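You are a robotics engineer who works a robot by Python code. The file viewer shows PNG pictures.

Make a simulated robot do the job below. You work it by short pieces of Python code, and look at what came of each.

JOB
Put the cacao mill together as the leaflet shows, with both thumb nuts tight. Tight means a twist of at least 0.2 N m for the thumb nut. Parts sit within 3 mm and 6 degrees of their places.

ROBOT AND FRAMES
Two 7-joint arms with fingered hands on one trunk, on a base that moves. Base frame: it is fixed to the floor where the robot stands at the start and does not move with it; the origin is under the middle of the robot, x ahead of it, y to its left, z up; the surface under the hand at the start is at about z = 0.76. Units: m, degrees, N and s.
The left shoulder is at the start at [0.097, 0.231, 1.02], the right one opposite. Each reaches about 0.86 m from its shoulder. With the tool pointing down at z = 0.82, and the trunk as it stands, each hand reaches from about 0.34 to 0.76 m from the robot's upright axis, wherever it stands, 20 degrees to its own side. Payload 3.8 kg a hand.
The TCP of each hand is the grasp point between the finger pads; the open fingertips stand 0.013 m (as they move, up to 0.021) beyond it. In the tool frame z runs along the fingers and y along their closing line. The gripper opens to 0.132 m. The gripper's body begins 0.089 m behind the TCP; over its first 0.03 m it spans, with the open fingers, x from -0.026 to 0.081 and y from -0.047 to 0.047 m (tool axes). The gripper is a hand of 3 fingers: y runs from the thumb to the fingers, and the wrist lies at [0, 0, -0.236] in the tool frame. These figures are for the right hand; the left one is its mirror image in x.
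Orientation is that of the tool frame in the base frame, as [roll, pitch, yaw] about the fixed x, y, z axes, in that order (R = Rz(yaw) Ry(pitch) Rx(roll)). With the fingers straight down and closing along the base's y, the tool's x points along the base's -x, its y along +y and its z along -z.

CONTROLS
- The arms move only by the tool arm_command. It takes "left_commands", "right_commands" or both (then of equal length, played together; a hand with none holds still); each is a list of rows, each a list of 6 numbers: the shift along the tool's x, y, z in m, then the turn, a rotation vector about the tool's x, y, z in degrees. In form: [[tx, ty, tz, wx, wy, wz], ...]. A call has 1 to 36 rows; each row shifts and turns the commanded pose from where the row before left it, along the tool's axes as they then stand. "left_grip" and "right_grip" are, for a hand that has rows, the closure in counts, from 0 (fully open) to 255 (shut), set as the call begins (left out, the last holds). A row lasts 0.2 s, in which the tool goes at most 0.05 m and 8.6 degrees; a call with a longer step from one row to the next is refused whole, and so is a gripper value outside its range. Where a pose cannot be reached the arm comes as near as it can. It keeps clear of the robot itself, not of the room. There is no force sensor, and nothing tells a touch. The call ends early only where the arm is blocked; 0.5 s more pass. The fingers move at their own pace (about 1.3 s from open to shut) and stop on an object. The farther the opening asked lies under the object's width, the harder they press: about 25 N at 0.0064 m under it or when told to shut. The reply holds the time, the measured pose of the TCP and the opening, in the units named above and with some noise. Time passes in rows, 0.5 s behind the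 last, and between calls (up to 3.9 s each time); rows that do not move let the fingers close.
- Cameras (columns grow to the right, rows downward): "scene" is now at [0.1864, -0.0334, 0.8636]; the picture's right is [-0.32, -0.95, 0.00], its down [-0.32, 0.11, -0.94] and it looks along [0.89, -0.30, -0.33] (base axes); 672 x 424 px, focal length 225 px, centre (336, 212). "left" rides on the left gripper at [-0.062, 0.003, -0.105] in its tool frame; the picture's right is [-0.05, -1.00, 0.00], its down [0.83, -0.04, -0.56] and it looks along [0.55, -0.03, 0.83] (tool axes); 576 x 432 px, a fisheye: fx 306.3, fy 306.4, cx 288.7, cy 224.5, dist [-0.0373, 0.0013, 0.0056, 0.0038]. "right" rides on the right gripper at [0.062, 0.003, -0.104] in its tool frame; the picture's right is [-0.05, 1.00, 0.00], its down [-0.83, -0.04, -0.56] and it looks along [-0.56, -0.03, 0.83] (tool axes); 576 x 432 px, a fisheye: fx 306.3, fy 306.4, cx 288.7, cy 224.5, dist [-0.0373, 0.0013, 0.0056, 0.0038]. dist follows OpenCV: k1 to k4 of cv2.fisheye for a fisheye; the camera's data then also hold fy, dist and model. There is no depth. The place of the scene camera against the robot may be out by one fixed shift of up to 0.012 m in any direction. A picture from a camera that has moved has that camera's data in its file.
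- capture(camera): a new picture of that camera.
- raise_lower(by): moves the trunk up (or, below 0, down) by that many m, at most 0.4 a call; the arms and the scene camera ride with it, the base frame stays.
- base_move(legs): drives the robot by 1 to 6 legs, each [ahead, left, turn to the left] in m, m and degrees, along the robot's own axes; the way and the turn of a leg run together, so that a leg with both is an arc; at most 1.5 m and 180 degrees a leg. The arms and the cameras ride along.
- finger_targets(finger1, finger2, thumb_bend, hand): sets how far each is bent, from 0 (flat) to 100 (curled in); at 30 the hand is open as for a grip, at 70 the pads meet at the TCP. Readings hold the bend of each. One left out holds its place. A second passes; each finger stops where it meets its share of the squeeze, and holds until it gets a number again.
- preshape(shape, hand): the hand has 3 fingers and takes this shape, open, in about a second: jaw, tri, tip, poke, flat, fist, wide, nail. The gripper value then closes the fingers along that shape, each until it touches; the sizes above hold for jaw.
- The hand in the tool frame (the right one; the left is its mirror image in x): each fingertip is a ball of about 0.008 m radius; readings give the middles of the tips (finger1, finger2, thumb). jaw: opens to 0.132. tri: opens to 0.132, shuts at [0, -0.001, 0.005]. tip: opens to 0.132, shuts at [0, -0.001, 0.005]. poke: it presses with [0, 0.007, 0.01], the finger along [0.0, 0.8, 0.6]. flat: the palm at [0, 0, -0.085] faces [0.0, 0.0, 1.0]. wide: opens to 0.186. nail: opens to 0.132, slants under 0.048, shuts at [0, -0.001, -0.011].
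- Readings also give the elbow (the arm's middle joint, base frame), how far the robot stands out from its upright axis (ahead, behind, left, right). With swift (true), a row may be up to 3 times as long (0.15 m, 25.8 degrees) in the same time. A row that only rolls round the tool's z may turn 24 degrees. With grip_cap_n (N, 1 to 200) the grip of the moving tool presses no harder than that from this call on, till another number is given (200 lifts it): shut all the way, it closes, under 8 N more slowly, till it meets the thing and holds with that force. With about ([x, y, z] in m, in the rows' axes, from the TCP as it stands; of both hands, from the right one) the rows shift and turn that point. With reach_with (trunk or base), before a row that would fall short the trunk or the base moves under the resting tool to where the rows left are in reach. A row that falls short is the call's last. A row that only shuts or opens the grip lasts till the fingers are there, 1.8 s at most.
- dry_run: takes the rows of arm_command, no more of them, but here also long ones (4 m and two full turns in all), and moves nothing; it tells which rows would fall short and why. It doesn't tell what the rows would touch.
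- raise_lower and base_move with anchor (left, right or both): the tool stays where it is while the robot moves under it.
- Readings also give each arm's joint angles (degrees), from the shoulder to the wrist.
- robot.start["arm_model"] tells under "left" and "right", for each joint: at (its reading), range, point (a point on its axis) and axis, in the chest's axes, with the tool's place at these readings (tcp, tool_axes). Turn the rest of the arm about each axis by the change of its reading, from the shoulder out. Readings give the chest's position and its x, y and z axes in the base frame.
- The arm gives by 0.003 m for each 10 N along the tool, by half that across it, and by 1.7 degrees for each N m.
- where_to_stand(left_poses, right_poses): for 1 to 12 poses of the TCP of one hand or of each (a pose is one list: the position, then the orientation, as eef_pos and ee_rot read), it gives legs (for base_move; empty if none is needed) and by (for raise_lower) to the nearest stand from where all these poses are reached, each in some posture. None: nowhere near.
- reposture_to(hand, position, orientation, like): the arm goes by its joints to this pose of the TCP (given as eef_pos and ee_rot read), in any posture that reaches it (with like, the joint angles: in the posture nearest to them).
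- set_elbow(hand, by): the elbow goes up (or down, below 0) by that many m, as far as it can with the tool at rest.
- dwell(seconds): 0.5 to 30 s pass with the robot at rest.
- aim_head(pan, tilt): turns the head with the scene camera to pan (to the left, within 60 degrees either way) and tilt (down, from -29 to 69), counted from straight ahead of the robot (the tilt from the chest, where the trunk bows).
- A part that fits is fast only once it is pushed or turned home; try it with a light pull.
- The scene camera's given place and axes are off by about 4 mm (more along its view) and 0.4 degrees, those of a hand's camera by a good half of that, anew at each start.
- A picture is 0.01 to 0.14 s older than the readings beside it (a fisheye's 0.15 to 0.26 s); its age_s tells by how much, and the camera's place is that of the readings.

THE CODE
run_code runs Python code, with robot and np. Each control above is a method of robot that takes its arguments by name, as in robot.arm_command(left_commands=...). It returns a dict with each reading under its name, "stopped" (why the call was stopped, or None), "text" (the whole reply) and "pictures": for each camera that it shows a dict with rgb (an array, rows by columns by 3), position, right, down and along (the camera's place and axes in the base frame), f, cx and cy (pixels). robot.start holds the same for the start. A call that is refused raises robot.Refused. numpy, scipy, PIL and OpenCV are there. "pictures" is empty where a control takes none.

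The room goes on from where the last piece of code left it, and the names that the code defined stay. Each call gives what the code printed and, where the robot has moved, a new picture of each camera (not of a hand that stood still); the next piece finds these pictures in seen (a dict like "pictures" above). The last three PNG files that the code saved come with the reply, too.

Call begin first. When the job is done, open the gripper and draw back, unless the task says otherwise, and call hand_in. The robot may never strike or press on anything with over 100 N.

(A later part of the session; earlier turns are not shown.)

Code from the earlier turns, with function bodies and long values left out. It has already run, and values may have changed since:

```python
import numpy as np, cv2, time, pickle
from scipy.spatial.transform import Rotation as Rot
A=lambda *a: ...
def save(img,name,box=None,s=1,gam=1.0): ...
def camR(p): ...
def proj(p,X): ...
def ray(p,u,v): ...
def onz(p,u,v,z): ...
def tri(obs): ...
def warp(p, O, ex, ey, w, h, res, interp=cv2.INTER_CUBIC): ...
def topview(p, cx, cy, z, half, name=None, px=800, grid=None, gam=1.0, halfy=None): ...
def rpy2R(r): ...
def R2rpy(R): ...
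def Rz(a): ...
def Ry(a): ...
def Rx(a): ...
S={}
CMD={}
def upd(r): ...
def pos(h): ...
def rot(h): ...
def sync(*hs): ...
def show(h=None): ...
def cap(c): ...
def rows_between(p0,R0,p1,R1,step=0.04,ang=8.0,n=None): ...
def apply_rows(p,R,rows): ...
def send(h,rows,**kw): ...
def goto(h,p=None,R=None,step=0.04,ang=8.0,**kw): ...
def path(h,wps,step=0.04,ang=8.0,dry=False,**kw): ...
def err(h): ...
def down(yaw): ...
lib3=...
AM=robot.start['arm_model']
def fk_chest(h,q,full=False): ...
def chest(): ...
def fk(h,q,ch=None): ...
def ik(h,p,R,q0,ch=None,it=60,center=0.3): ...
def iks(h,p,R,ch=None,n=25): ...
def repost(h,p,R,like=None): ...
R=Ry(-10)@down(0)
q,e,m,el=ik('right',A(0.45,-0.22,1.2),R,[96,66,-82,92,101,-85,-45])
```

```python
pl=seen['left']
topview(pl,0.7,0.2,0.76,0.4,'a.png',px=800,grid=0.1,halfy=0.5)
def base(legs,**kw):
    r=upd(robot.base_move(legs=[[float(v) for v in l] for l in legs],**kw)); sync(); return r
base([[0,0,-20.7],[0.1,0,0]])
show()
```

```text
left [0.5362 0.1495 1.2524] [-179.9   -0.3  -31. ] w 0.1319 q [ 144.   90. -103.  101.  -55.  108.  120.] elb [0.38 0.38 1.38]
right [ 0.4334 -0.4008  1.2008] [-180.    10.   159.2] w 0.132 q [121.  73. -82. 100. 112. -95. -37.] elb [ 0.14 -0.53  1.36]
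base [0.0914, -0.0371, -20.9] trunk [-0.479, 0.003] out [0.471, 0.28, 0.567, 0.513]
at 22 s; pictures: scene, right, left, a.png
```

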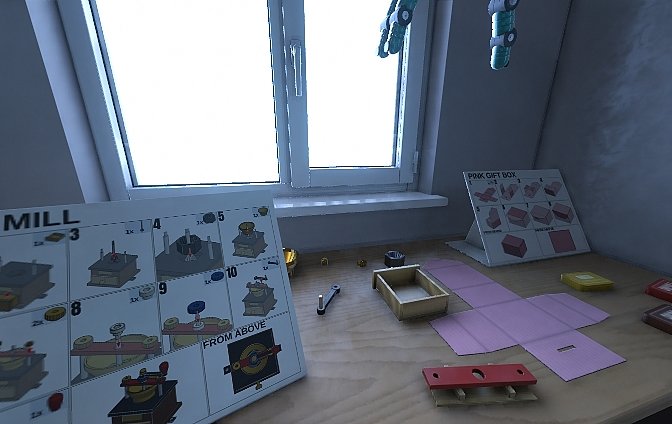

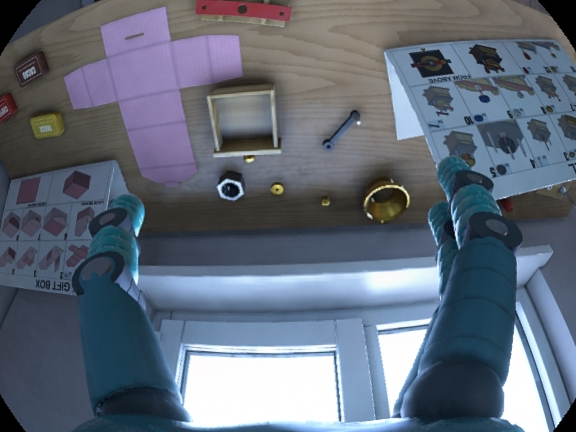

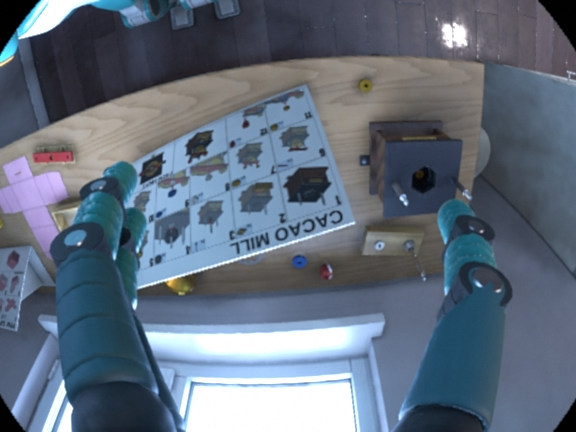

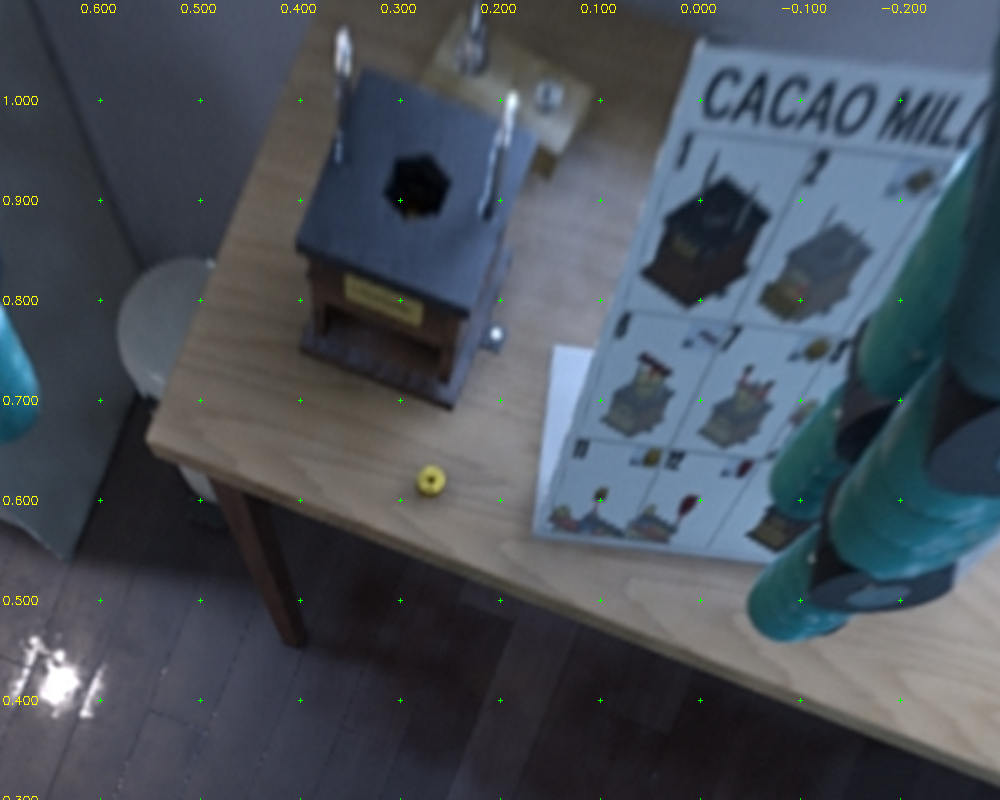

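```python
lib4 = r'''
TH=-20.7; W2T=Rz(-TH)
def tp(p):
    p=dict(p)
    if not p.get('T'):
        for k in('position','right','down','along'): p[k]=W2T@np.array(p[k],float)
        p['T']=True
    return p
def upd(r):
    for k,v in r.items():
        if k in('pictures','arm_model'): continue
        if k.endswith('eef_pos') or k.endswith('elbow') or k=='chest position': v=W2T@np.array(v,float)
        elif k.endswith('ee_rot'): v=R2rpy(W2T@rpy2R(v))
        elif k=='chest axes': v=np.array(v)@W2T.T
        elif k=='robot x, y, heading': v=np.r_[(W2T@A(v[0],v[1],0))[:2],v[2]-TH]
        S[k]=v
    if r.get('stopped'): print('STOPPED:',r['stopped'])
    return r
def cap(c):
    p=tp(robot.capture(camera=c)['pictures'][c])
    return p
def repost(h,p,R,like=None):
    kw=dict(hand=h,position=[float(v) for v in W2T.T@np.array(p,float)],orientation=[float(v) for v in R2rpy(W2T.T@R)])
    if like is not None: kw['like']=[float(v) for v in like]
    r=upd(robot.reposture_to(**kw)); sync(h); return r
def base(legs,**kw):
    r=upd(robot.base_move(legs=[[float(v) for v in l] for l in legs],**kw)); sync(); return r
def base_to(x,y,hd=0,**kw):
    b=S['robot x, y, heading']; d=Rz(-b[2])@A(x-b[0],y-b[1],0); legs=[]
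    if abs(hd-b[2])>0.7:
        legs=[[d[0],d[1],0],[0,0,hd-b[2]]] if np.linalg.norm(d)>0.003 else [[0,0,hd-b[2]]]
    else: legs=[[d[0],d[1],0]]
    return base(legs,**kw)
def trunk(by,**kw):
    r=upd(robot.raise_lower(by=float(by),**kw)); sync(); return r
def dwell(s=0.5): return upd(robot.dwell(seconds=s))
def shape(h,s): return upd(robot.preshape(shape=s,hand=h))
def stand(left=None,right=None):
    kw={}
    for h,ps in(('left',left),('right',right)):
        if ps: kw[h+'_poses']=[[float(v) for v in np.r_[W2T.T@np.array(p,float),R2rpy(W2T.T@R)]] for p,R in ps]
    r=robot.where_to_stand(**kw); print(r['text']); return r
def look(h,campos,yaw,pitch):
    # tool pose that puts the hand camera at campos, looking along heading yaw, pitch below the horizontal
    R=down(yaw+(180 if h=='left' else 0)); ax=Rz(yaw)@A(0,1,0)
    R=Rot.from_rotvec(ax*np.radians(pitch-56.2)).as_matrix()@R
    off=A(0.062,0.003,-0.104) if h=='right' else A(-0.062,0.003,-0.105)
    return np.array(campos,float)-R@off,R
PICS={}
'''
open('lib4.py','w').write(lib4); exec(lib4)
dwell(); sync(); show()
PICS['l1']=cap('left'); PICS['r1']=cap('right')
topview(PICS['l1'],0.72,0.3,0.76,0.35,'a.png',px=700,grid=0.1,halfy=0.5)
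topview(PICS['r1'],0.72,-0.2,0.76,0.35,'b.png',px=700,grid=0.1,halfy=0.5)
```

```text
left [0.4494 0.3285 1.2525] [180.   -0.2 -10.2] w 0.1319 q [ 144.   90. -103.  101.  -55.  108.  120.] elb [0.22 0.49 1.38]
right [ 0.5485 -0.2215  1.2003] [180.   10.  179.9] w 0.132 q [121.  73. -82. 100. 112. -95. -37.] elb [ 0.32 -0.44  1.36]
base [ 0.0988 -0.0024 -0.2   ] trunk [-0.479, 0.003] out [0.471, 0.28, 0.567, 0.513]
at 22 s; pictures: scene, a.png, b.png
```

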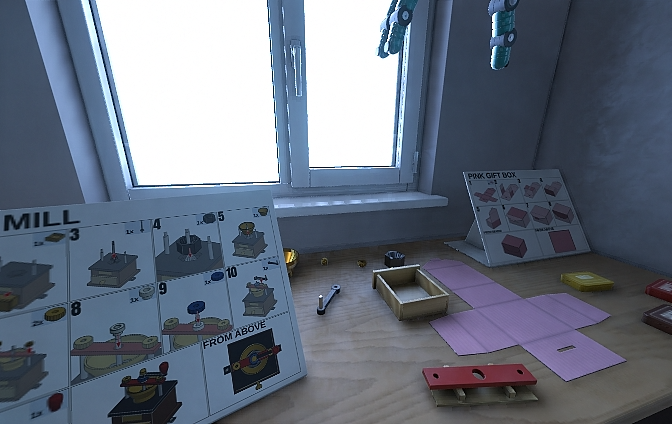

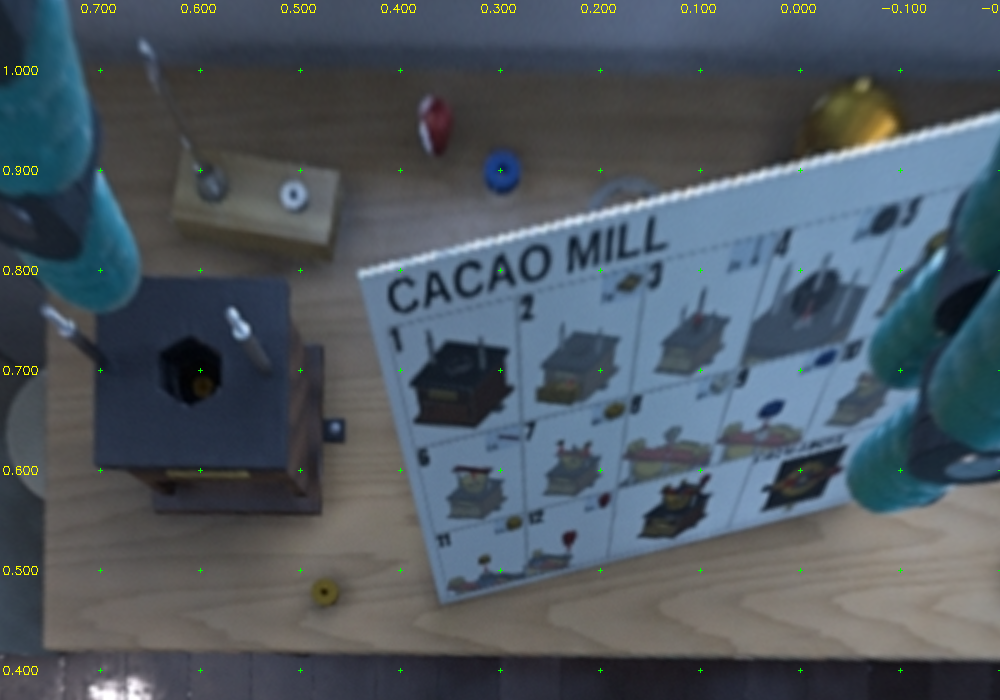

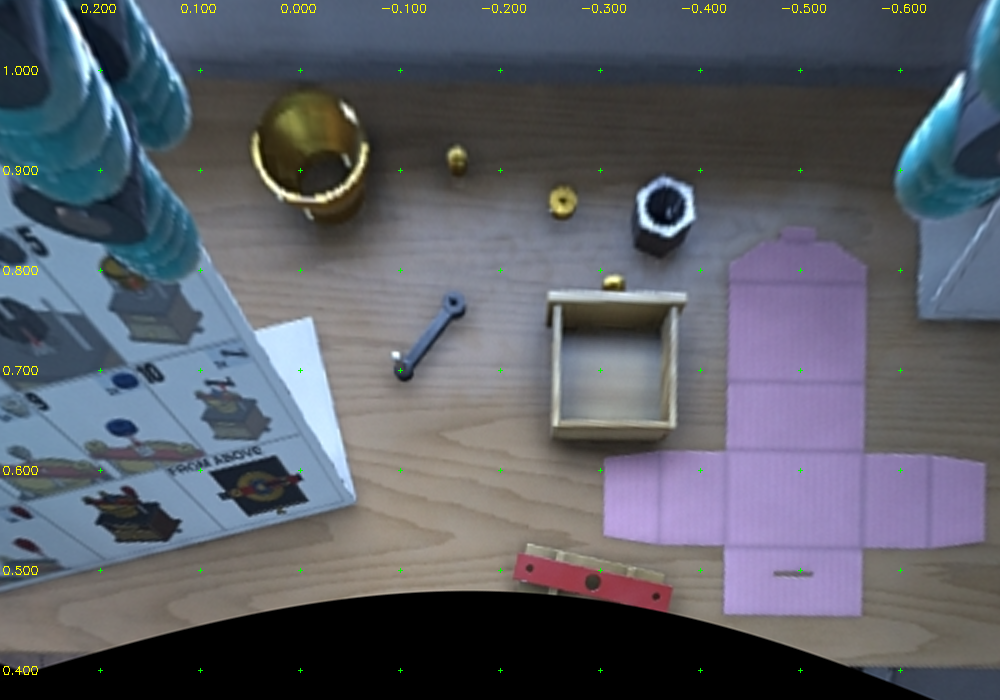

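```python
base_to(-0.08,0.2,0); shape('right','wide'); sync()
p,R=look('right',A(0.33,0.10,1.0),13,25); print(p,R2rpy(R))
print(ik('right',p,R,S['right_joint angles']))
path('right',[(A(p[0]-0.02,p[1],1.15),R),(p,R)],dry=True)
show()
```

```text
[0.4348 0.1211 0.9432] [ 180.    31.2 -167. ]
(array([ 88.7679,  52.4122, -81.5051, 112.871 ,  57.4965, -68.4079, -15.3408]), np.float64(3.712029603994956e-16), np.float64(31.129010729278562), array([ 0.2303, -0.1874,  1.2021]))
5 every row is in reach
right fingertips at the last pose, as now bent (base frame): [[0.447, 0.062, 0.948], [0.467, 0.059, 0.96], [0.428, -0.141, 0.957]]
left [0.2679 0.5344 1.252 ] [-179.9   -0.1  -10.1] w 0.1319 q [ 144.   90. -103.  101.  -55.  108.  120.] elb [0.04 0.7  1.38]
right [ 0.3684 -0.0154  1.1995] [180.   10.1 179.9] w 0.1855 q [121.  73. -82. 100. 112. -95. -37.] elb [ 0.14 -0.24  1.36]
base [-0.0822  0.2046 -0.2   ] trunk [-0.479, 0.003] out [0.47, 0.28, 0.567, 0.513]
at 26 s; pictures: scene, right, left
```

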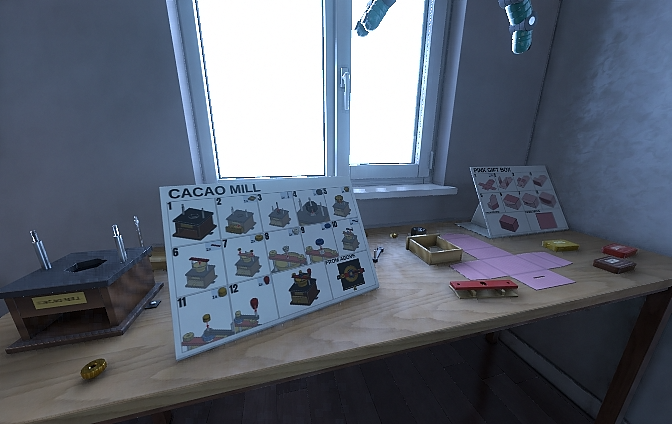

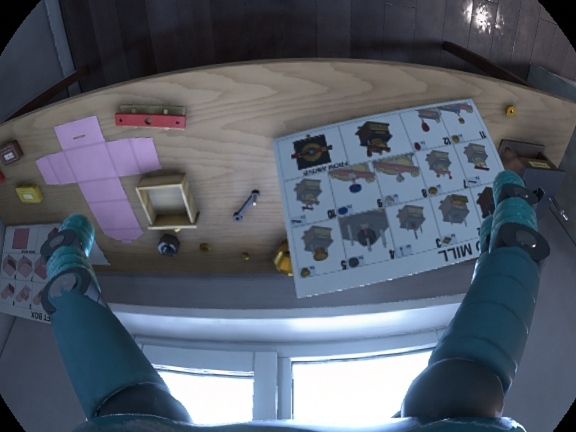

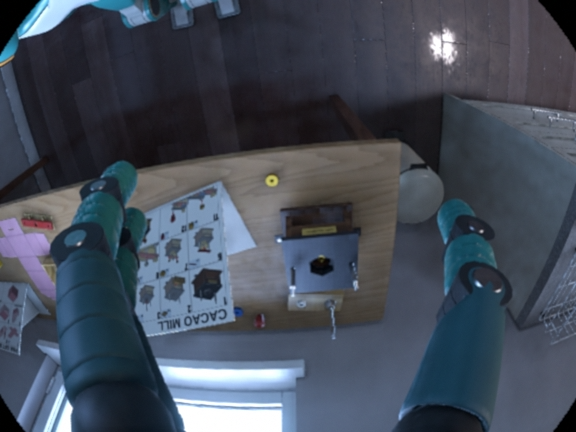

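```python
s=tp(seen['scene']); r_=tp(seen['right']); l_=tp(seen['left'])
TL,e=tri([(s,159,187),(l_,236,320),(PICS['l1'],355,223)]); print(TL,e)
TR,e=tri([(s,349,177),(r_,297,297)]); print(TR,e)
BL,e=tri([(s,177,361),(l_,221,182),(PICS['l1'],307,84),(r_,472,99)]); print(BL,e)
BR,e=tri([(s,378,287),(r_,274,138),(PICS['r1'],385,49)]); print(BR,e)
path('right',[(A(p[0]-0.02,p[1],1.15),R),(p,R)])
PICS['lf0']=cap('right')
ex=BR-BL; LW=np.linalg.norm(ex); ex/=LW; ey=(BL+BR-TL-TR)/2; ey-=ex*(ex@ey); LH=np.linalg.norm(ey); ey/=LH; LC=(TL+TR+BL+BR)/4; LN=np.cross(ey,ex)
print(LW,LH,LN)
save(warp(PICS['lf0'],LC,ex,ey,1400,1000,0.00032),'a.png',gam=0.8)
```

```text
[0.6224 0.3932 1.0204] [[-3.5, 1.1], [-1.0, -0.0], [-2.2, 2.5]]
[ 0.7163 -0.0187  1.0198] [[-0.0, -0.0], [-0.0, -0.0]]
[0.4716 0.3564 0.7601] [[-6.6, 3.5], [-1.1, -1.4], [-2.5, 2.3], [-0.3, 1.6]]
[ 0.5662 -0.051   0.7654] [[1.6, 1.4], [-0.1, 1.4], [1.8, 0.6]]
0.41833565872023804 0.3000425110892746 [-0.8368 -0.1878  0.5143]
at 28 s; pictures: scene, right, a.png
```

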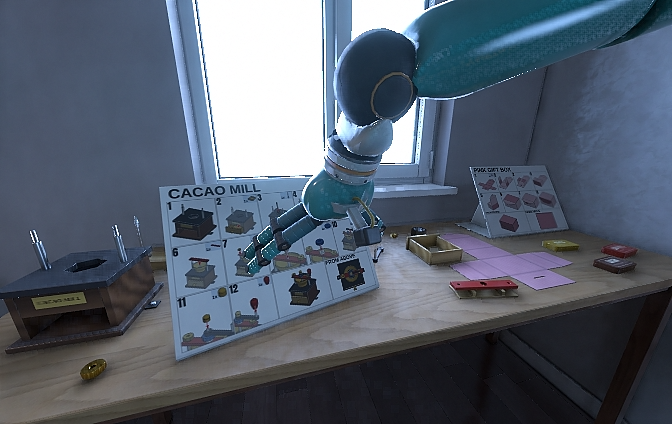

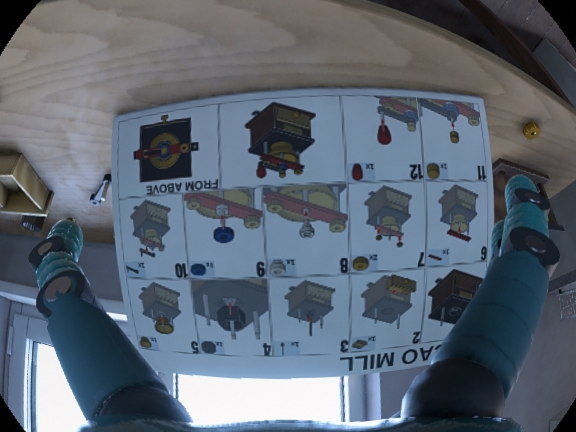

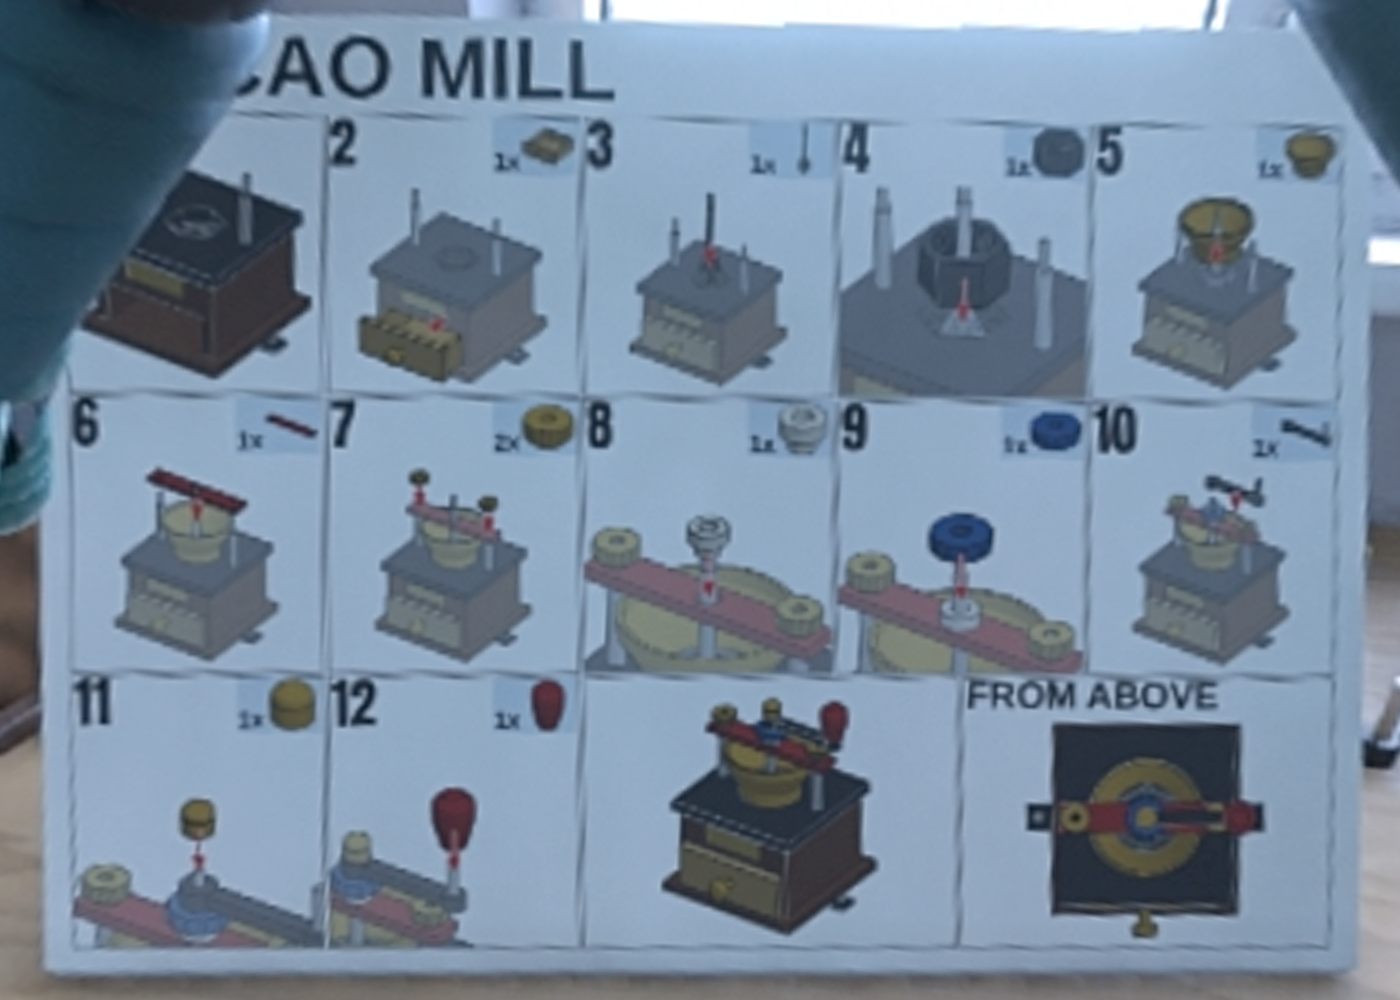

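```python
def leafshot(a,b,d=0.165):
    c=LC+ex*a+ey*b
    p,R=look('right',c+LN*d,12.7,31)
    goto('right',p,R); dwell(0.5)
    ims=[cap('right') for i in range(3)]
    w=np.mean([warp(q,c,ex,ey,900,600,0.00026).astype(float) for q in ims],0).astype(np.uint8)
    return w
w1=leafshot(0.08,-0.05); w2=leafshot(0.09,0.06); w3=leafshot(-0.085,0.06)
save(w1,'a.png',gam=0.75); save(w2,'b.png',gam=0.75); save(w3,'c.png',gam=0.75)
p,R=look('right',A(0.33,0.10,1.0),13,25); goto('right',p,R)
```

```text
at 35 s; pictures: scene, a.png, b.png, c.png
```

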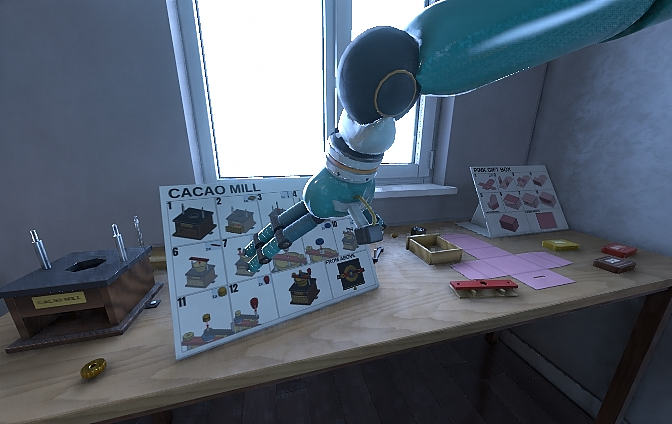

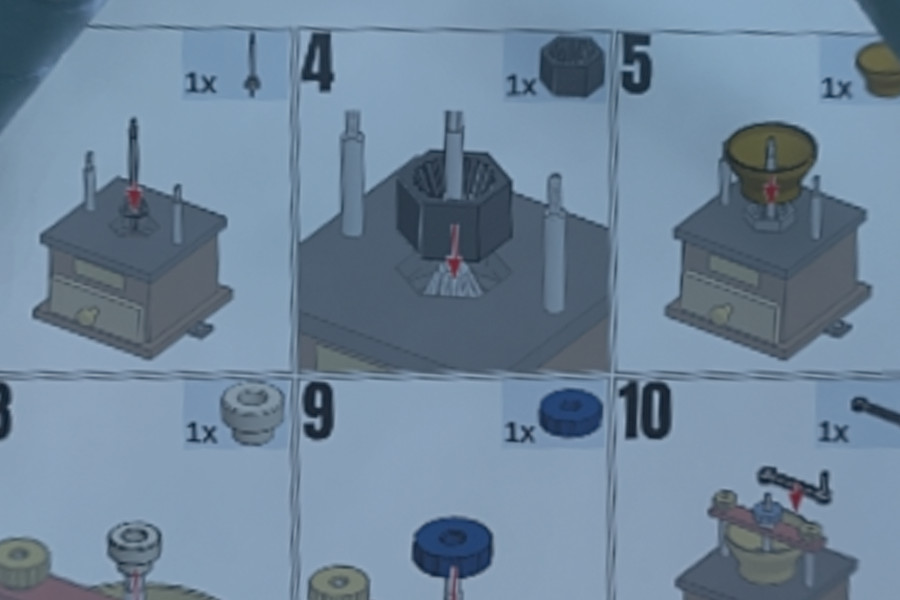

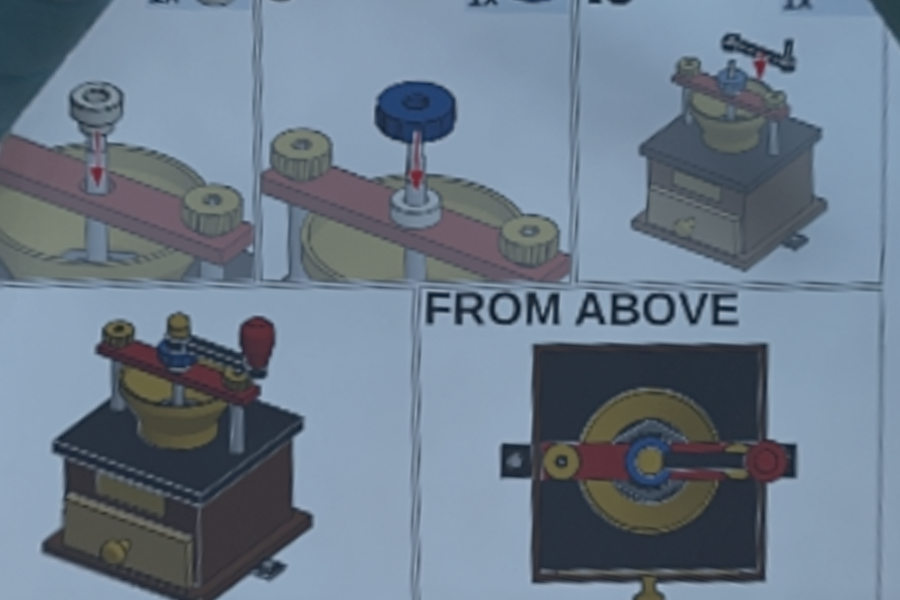

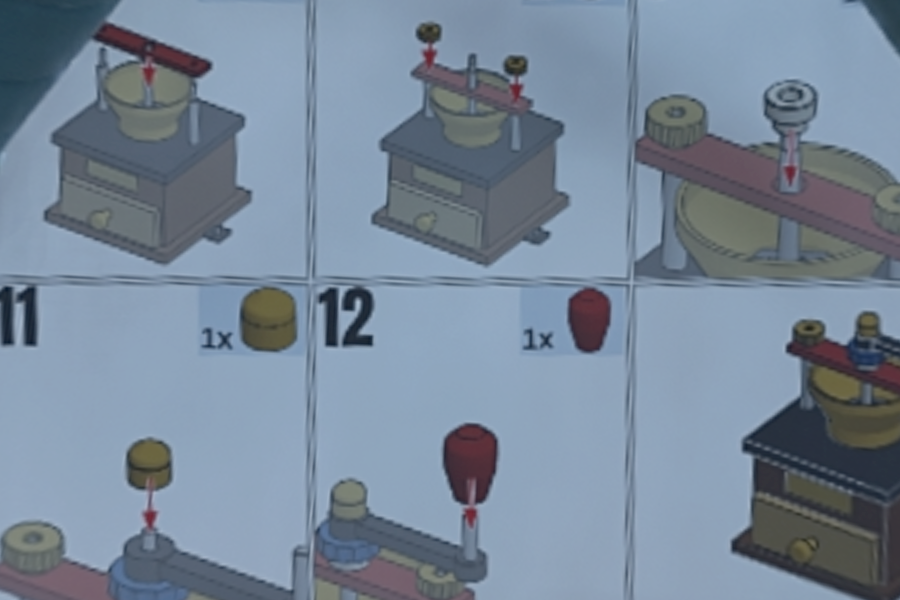

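```python
goto('right',A(0.36,-0.02,1.15),Ry(-10)@down(0))
p,R=look('left',A(0.15,0.72,1.05),-95,30); print(p)
print(ik('left',p,R,S['left_joint angles']))
path('left',[(p,R)],dry=True)
for q,m,el in iks('left',p,R): print('  ',np.round(q),round(m),np.round(el,2))
l_=tp(seen['left']) if 'left' in seen else l_
c,e=tri([(l_,444,95),(PICS['l1'],485,64)]); print(c,e)
save(l_,'a.png',(340,0,576,432),2,gam=0.7)
```

```text
[0.1441 0.6181 0.9832]
(array([ 64.3871, 128.5055, -80.7978, 123.1592, -44.1524,  63.8204, -11.3141]), np.float64(2.2550999372920853e-16), np.float64(18.494508758838435), array([-0.1144,  0.7281,  1.3288]))
5 every row is in reach
left fingertips at the last pose, as now bent (base frame): [[0.291, 0.565, 0.973], [0.282, 0.546, 0.983], [0.421, 0.491, 0.979]]
   [-35.  81.  45. 119. -64.  91.  10.] 24 [-0.14  0.76  1.17]
   [ 116.   24.  120.  122. -113.  -91.   60.] 22 [0.25 0.46 1.3 ]
   [ 129.   33.  128.  122.   58.   75. -112.] 19 [0.22 0.49 1.37]
   [ 68. 128. -83. 123. -45.  65. -10.] 19 [-0.12  0.73  1.32]
   [ 41. 131. -63. 123. 145. -58. 161.] 11 [-0.09  0.71  1.36]
   [ -23.   74.   42.  120.  111. -100. -166.] 6 [-0.13  0.76  1.12]
[0.4498 1.1954 0.1355] [[1.7, 2.3], [-1.7, -2.2]]
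at 37 s; pictures: scene, right, a.png
```

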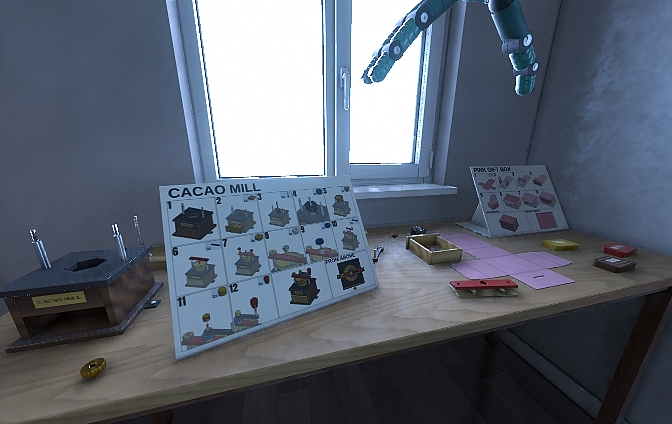

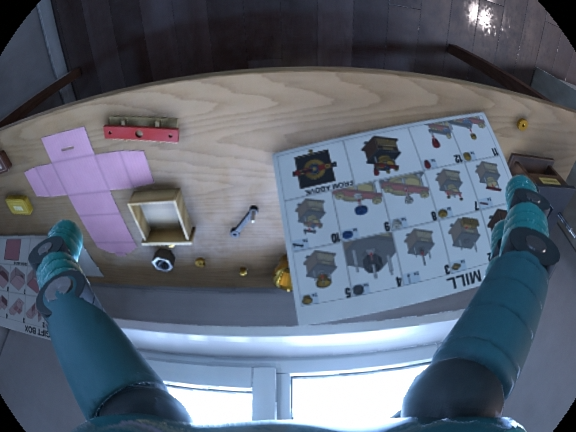

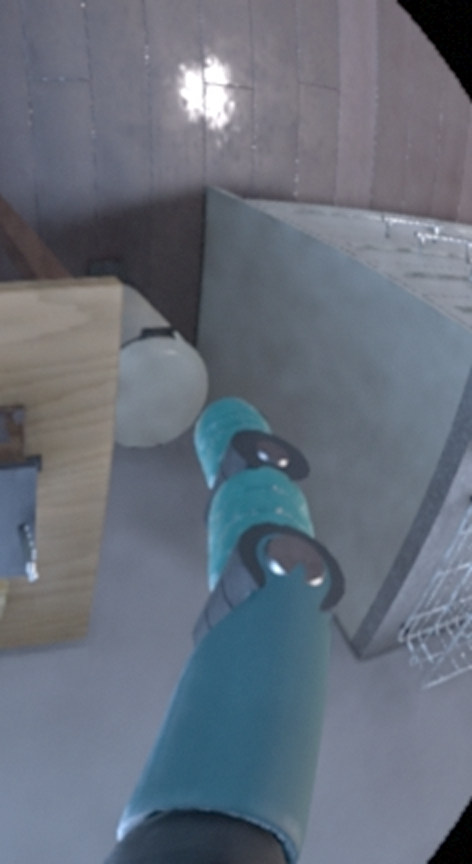

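```python
p,R=look('left',A(0.15,0.72,1.05),-95,30)
goto('left',p,R); dwell()
a=cap('left'); b=S['robot x, y, heading']; print(S['chest position'],S['chest axes'],S['stands out'])
def prof(a):
    im=np.ascontiguousarray((255*(warp(a,A(b[0]+0.1,b[1]+0.08,0.7),A(1,0,0),A(0,0,-1),500,700,0.002)/255.)**0.6).astype(np.uint8))
    for x in np.arange(-0.3,0.61,0.1):
        for z in np.arange(0,1.41,0.1):
            cv2.drawMarker(im,(int(250+(x-0.1)/0.002),int(350-(z-0.7)/0.002)),(255,0,0) if abs(x)<1e-6 or abs(z-0.7)<1e-6 else (0,255,0),0,5,1)
    return im
i1=prof(a); ims=[i1]
for k in range(2):
    trunk(-0.08,anchor='both'); a=cap('left'); ims.append(prof(a)); print(S['chest position'],S['chest axes'][0],S['stands out'],S['trunk travel left (down, up)'])
save(np.hstack(ims),'a.png'); show()
```

```text
[-0.0957  0.2044  1.1808] [[ 0.9905 -0.0017 -0.1373]
 [ 0.0017  1.      0.    ]
 [ 0.1374 -0.0003  0.9905]] [0.463, 0.28, 0.608, 0.53]
[-0.047   0.2045  1.1018] [ 0.9152 -0.0016 -0.4028] [0.462, 0.28, 0.594, 0.527] [-0.399, 0.083]
[-0.042   0.2042  1.0835] [ 0.9005 -0.0016 -0.4348] [0.462, 0.28, 0.594, 0.523] [-0.384, 0.098]
left [0.1459 0.6179 0.9831] [179.8 -26.3 -95. ] w 0.1319 q [127. 147. -91. 126. -49.  98.   6.] elb [-0.14  0.73  1.14]
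right [ 0.3626 -0.0237  1.1499] [-180.     9.9 -179.7] w 0.1859 q [ 144.   82.  -74.  105.  117. -107.  -30.] elb [ 0.17 -0.25  1.25]
base [-0.0822  0.2046 -0.2   ] trunk [-0.384, 0.098] out [0.462, 0.28, 0.594, 0.523]
at 45 s; pictures: scene, left, a.png
```

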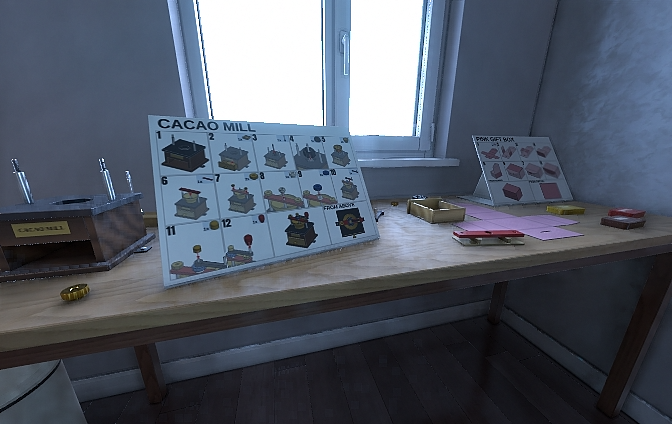

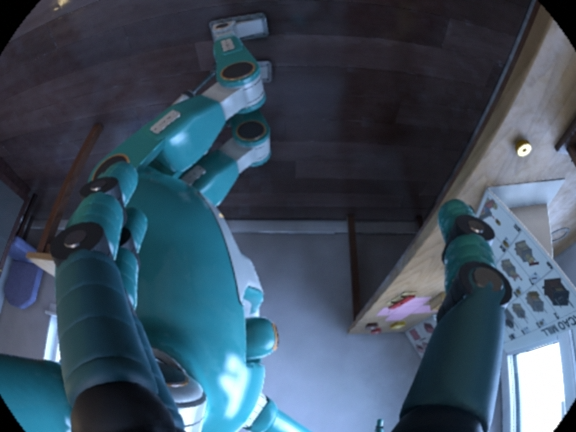

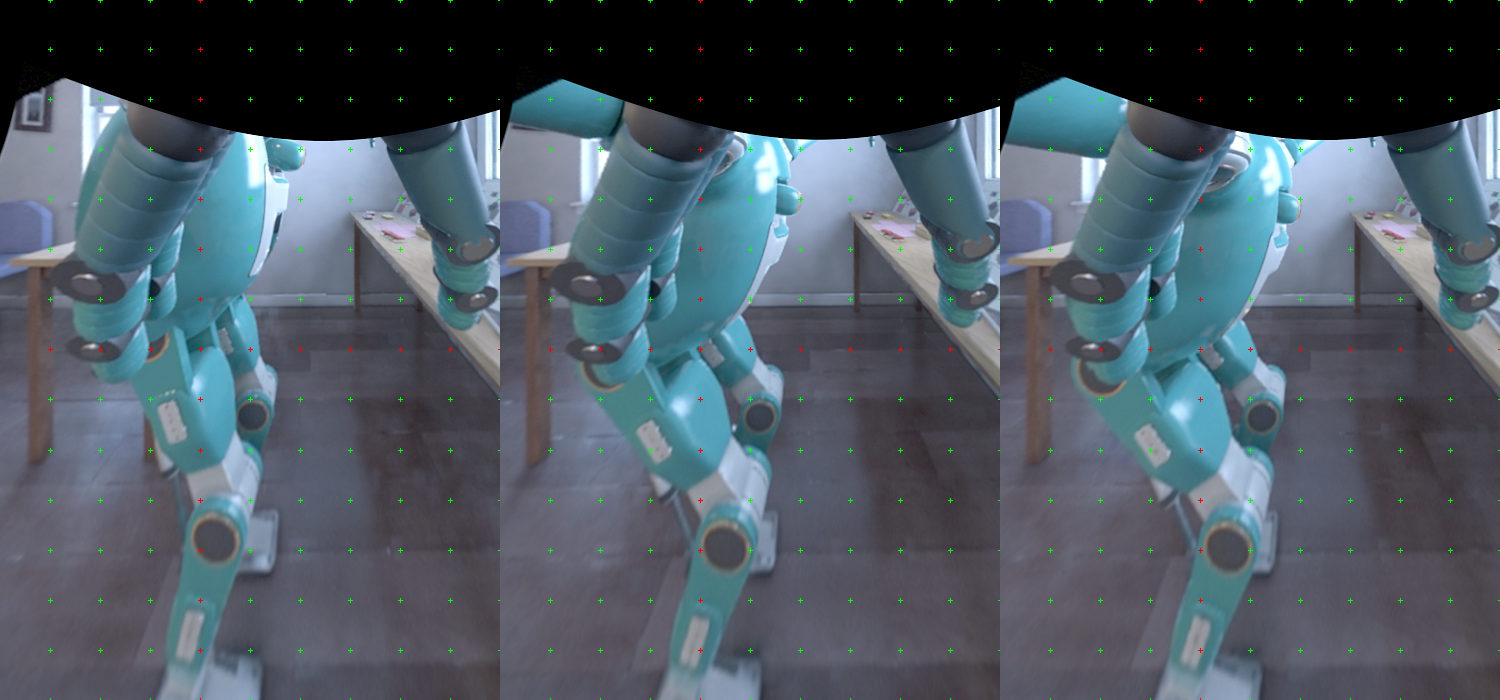

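```python
trunk(0.09,anchor='both')
R=Ry(-10)@down(180); p=A(0.37,0.43,1.15)
q,e,m,el=ik('left',p,R,[96,66,-82,92,101,-85,-45]); print(q,e,m)
repost('left',p,R,q)
base_to(0.1,0.52,0); shape('left','wide'); sync(); show()
```

```text
[118.0643  76.0448 -82.3394 106.2305 108.937  -90.5015 -34.2809] 3.834283451313332e-16 24.498473426049486
left [0.5568 0.7428 1.1512] [180.  -10.1   0. ] w 0.1859 q [117.  76. -82. 106. 109. -90. -34.] elb [0.33 0.97 1.34]
right [0.5466 0.2886 1.1494] [ 179.9   10.  -179.8] w 0.1859 q [120.  77. -86. 108. 110. -89. -35.] elb [0.32 0.06 1.34]
base [0.1062 0.5194 0.    ] trunk [-0.476, 0.006] out [0.47, 0.28, 0.528, 0.531]
at 56 s; pictures: scene, right, left
```

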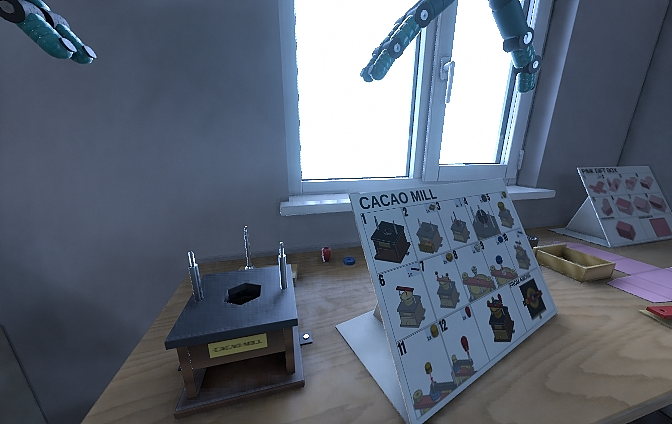

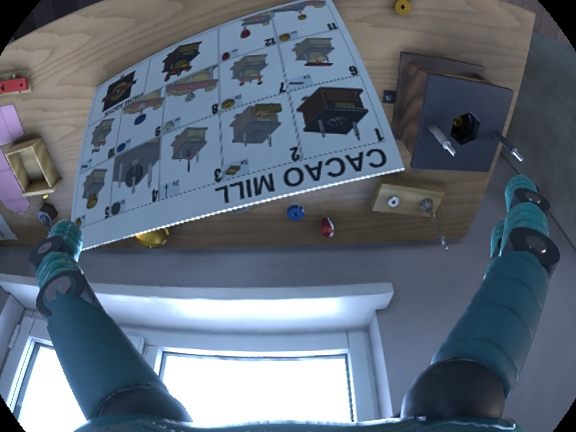

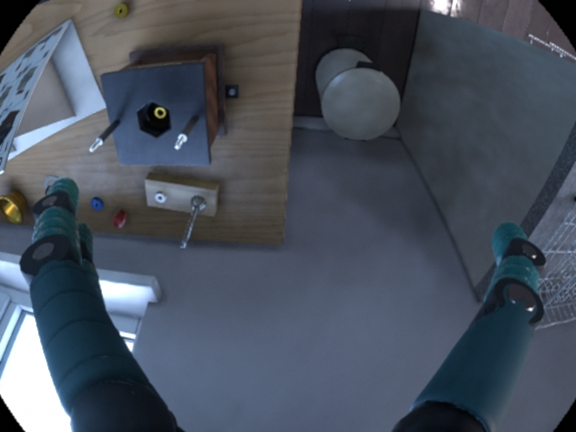

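```python
for i in range(5):
    dwell(); a=cap('right'); b_=cap('right')
    print(pos('right'),S['right_ee_rot'],a['position'],a['along'],b_['position'],b_['along'], rot('right').T@(a['position']-pos('right')))
```

```text
[0.5466 0.2886 1.1494] [ 179.9   10.  -179.8] [0.4686 0.2908 1.2408] [ 0.6909 -0.0248 -0.7227] [0.4686 0.2908 1.2408] [ 0.6909 -0.0248 -0.7227] [ 0.0609  0.0026 -0.1036]
[0.5466 0.2886 1.1494] [ 179.9   10.  -179.8] [0.4686 0.2908 1.2407] [ 0.6909 -0.0248 -0.7227] [0.4686 0.2908 1.2407] [ 0.6909 -0.0248 -0.7227] [ 0.061   0.0026 -0.1035]
[0.5466 0.2886 1.1494] [ 179.9   10.  -179.8] [0.4686 0.2908 1.2408] [ 0.6909 -0.0248 -0.7227] [0.4686 0.2908 1.2408] [ 0.6909 -0.0248 -0.7227] [ 0.0609  0.0026 -0.1036]
[0.5466 0.2886 1.1494] [ 179.9   10.  -179.8] [0.4686 0.2908 1.2407] [ 0.6909 -0.0248 -0.7227] [0.4686 0.2908 1.2407] [ 0.6909 -0.0248 -0.7227] [ 0.061   0.0026 -0.1035]
[0.5466 0.2886 1.1494] [ 179.9   10.  -179.8] [0.4686 0.2908 1.2407] [ 0.6909 -0.0248 -0.7227] [0.4686 0.2908 1.2407] [ 0.6909 -0.0248 -0.7227] [ 0.061   0.0026 -0.1035]
at 59 s; pictures: scene
```

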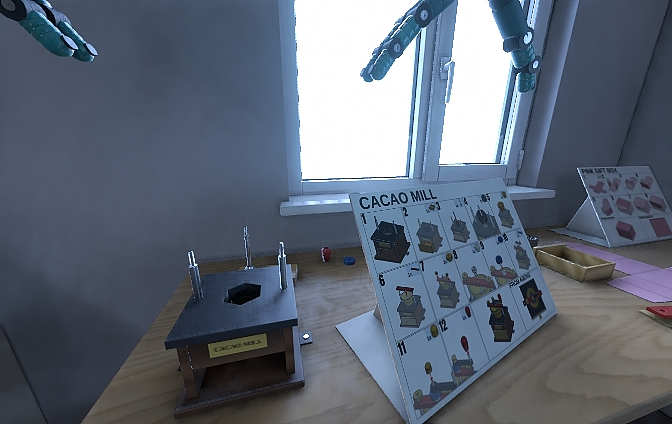

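```python
CAL={'right':[],'left':[]}
def shot(h):
    dwell(0.5); p=cap(h); p['tcp']=pos(h); p['R']=rot(h); p['cmd']=CMD[h]; p['q']=np.array(S[h+'_joint angles']); return p
sync()
views=[((0.45,0.28,1.22),0,55),((0.45,0.40,1.2),0,60),((0.5,0.45,1.2),-30,70),((0.42,0.25,1.2),30,55),((0.55,0.15,1.24),60,60),((0.5,0.3,1.22),20,85),((0.6,0.35,1.24),0,75),((0.48,0.42,1.22),-60,62),((0.42,0.38,1.2),0,45)]
for c,y,pt in views:
    p,R=look('right',c,y,pt)
    q,e,m,el=ik('right',p,R,S['right_joint angles']); print(p,round(e,4),round(m))
    if e>0.001 or m<4: continue
    goto('right',p,R); s=shot('right'); CAL['right'].append(s)
    print('  ',err('right'), s['cmd'][1].T@(s['position']-s['cmd'][0]), s['R'].T@(s['position']-s['tcp']))
```

```text
[0.5142 0.277  1.1173] 0.0 23
   (array([ 1.0592, -0.2132, -0.8212]), array([-0.1   , -0.0003,  0.2979])) [ 0.0599  0.0023 -0.1026] [ 0.0609  0.0026 -0.1034]
[0.505  0.397  1.0921] 0.0 26
   (array([-0.0556, -0.4237,  0.9803]), array([-0. , -0.2,  0. ])) [ 0.0628  0.0028 -0.1039] [ 0.0623  0.0032 -0.1032]
[0.5292 0.4297 1.0842] 0.0 24
   (array([-0.4651,  0.9829,  0.387 ]), array([-0.0343,  0.1351,  0.2239])) [ 0.0616  0.004  -0.1054] [ 0.0608  0.0033 -0.1052]
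[0.4771 0.2795 1.0973] 0.0 24
   (array([-0.172 ,  0.5655,  1.8788]), array([-0.0865, -0.0501,  0.1979])) [ 0.0621  0.0031 -0.1062] [ 0.0623  0.0026 -0.1043]
[0.5801 0.1961 1.1321] 0.0 16
   (array([-0.4496,  0.4698,  0.0803]), array([-0.0866,  0.05  ,  0.    ])) [ 0.0604  0.0037 -0.1038] [ 0.0607  0.0031 -0.1036]
[0.505  0.2986 1.099 ] 0.0 8
   (array([-0.6959,  1.4   , -0.3954]), array([-0.0824, -0.0299, -0.0518])) [ 0.062   0.0031 -0.1036] [ 0.062   0.0014 -0.104 ]
[0.6252 0.347  1.1216] 0.0 4
   (array([1.5974, 0.3739, 0.032 ]), array([-0.1893, -0.0002,  0.1645])) [ 0.0601  0.0058 -0.1038] [ 0.0616  0.0051 -0.1033]
[0.503  0.3742 1.1103] 0.0 27
   (array([-0.9939,  1.8334,  1.1331]), array([-0.1364,  0.0362,  0.01  ])) [ 0.0634  0.004  -0.1034] [ 0.061   0.0037 -0.1026]
[0.501 0.377 1.11 ] 0.0 24
   (array([-1.416 ,  0.2511, -0.5232]), array([-0.098 , -0.1001,  0.0805])) [ 0.0627  0.0018 -0.1039] [ 0.0611  0.0015 -0.1043]
at 77 s; pictures: scene, right
```

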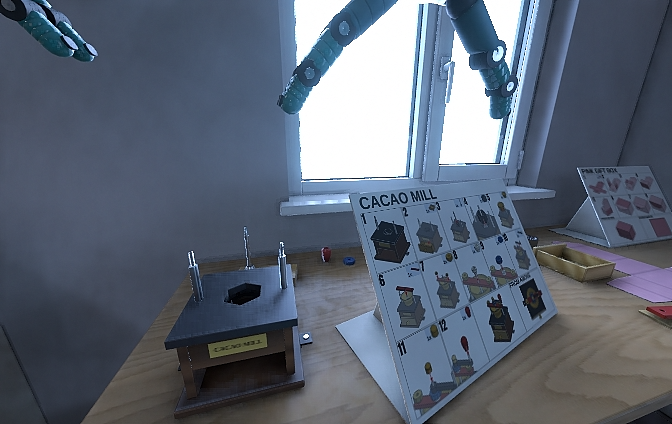

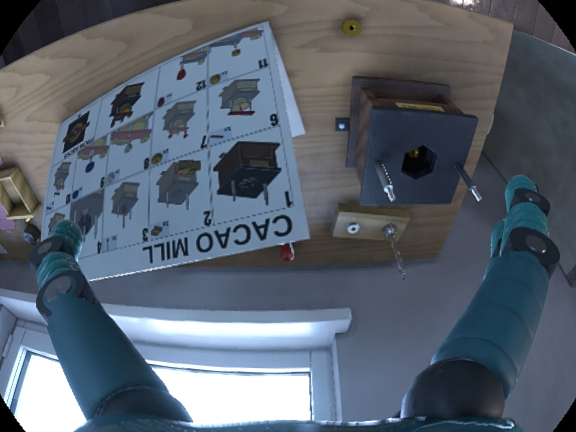

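```python
goto('right',A(0.48,0.12,1.15),Ry(-10)@down(0))
views=[((0.45,0.62,1.2),0,55),((0.45,0.55,1.2),-30,55),((0.55,0.7,1.18),-60,55),((0.62,0.78,1.15),-90,45),((0.52,0.56,1.2),20,70),((0.52,0.5,1.22),-20,85),((0.62,0.56,1.22),0,70),((0.45,0.5,1.2),35,58),((0.42,0.56,1.15),0,45)]
for c,y,pt in views:
    p,R=look('left',c,y,pt)
    q,e,m,el=ik('left',p,R,S['left_joint angles']); print(p,round(e,4),round(m))
    if e>0.001 or m<4: continue
    goto('left',p,R); s=shot('left'); CAL['left'].append(s)
    print('  ',err('left'), s['cmd'][1].T@(s['position']-s['cmd'][0]), s['R'].T@(s['position']-s['tcp']))
save(CAL['left'][3],'a.png',None,2,gam=0.7);save(CAL['left'][6],'b.png',None,2,gam=0.7)
```

```text
[0.5142 0.623  1.0963] 0.0 28
   (array([-0.2782,  0.718 , -0.8215]), array([-0.1002,  0.1999,  0.0981])) [-0.0632  0.0034 -0.1028] [-0.0632  0.0042 -0.1034]
[0.5071 0.5205 1.0963] 0.0 28
   (array([-1.2201,  0.863 , -2.9215]), array([-0.0867,  0.0498,  0.1979])) [-0.0619  0.0048 -0.1036] [-0.0604  0.0049 -0.1065]
[0.5847 0.6459 1.0763] 0.0 27
   (array([ 0.5765,  1.1342, -2.0215]), array([ 0., -0.,  0.])) [-0.0623  0.0023 -0.1023] [-0.0616  0.0033 -0.1043]
[0.623  0.6988 1.059 ] 0.0 27
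   (array([-1.031 ,  0.5078, -0.6422]), array([-0.1003, -0.2941, -0.0415])) [-0.0625  0.0055 -0.1034] [-0.0617  0.0041 -0.104 ]
[0.552  0.5748 1.0832] 0.0 21
   (array([-2.0223,  0.6128,  0.1582]), array([ 0.0342, -0.094 , -0.    ])) [-0.064   0.0015 -0.1053] [-0.0622  0.0027 -0.1057]
[0.5245 0.5015 1.0981] 0.0 2
[0.6552 0.563  1.1032] 0.0 2
[0.4963 0.5361 1.0931] 0.0 28
   (array([-0.1915,  0.508 ,  0.1957]), array([-0.2458, -0.1718, -0.0906])) [-0.062   0.003  -0.1048] [-0.0621  0.0041 -0.1046]
[0.5012 0.563  1.059 ] 0.0 29
   (array([-0.8246,  0.0214, -0.9422]), array([-0.0981,  0.2   , -0.0193])) [-0.0622  0.0046 -0.1045] [-0.0615  0.0048 -0.1051]
at 94 s; pictures: scene, right, left, a.png, b.png
```

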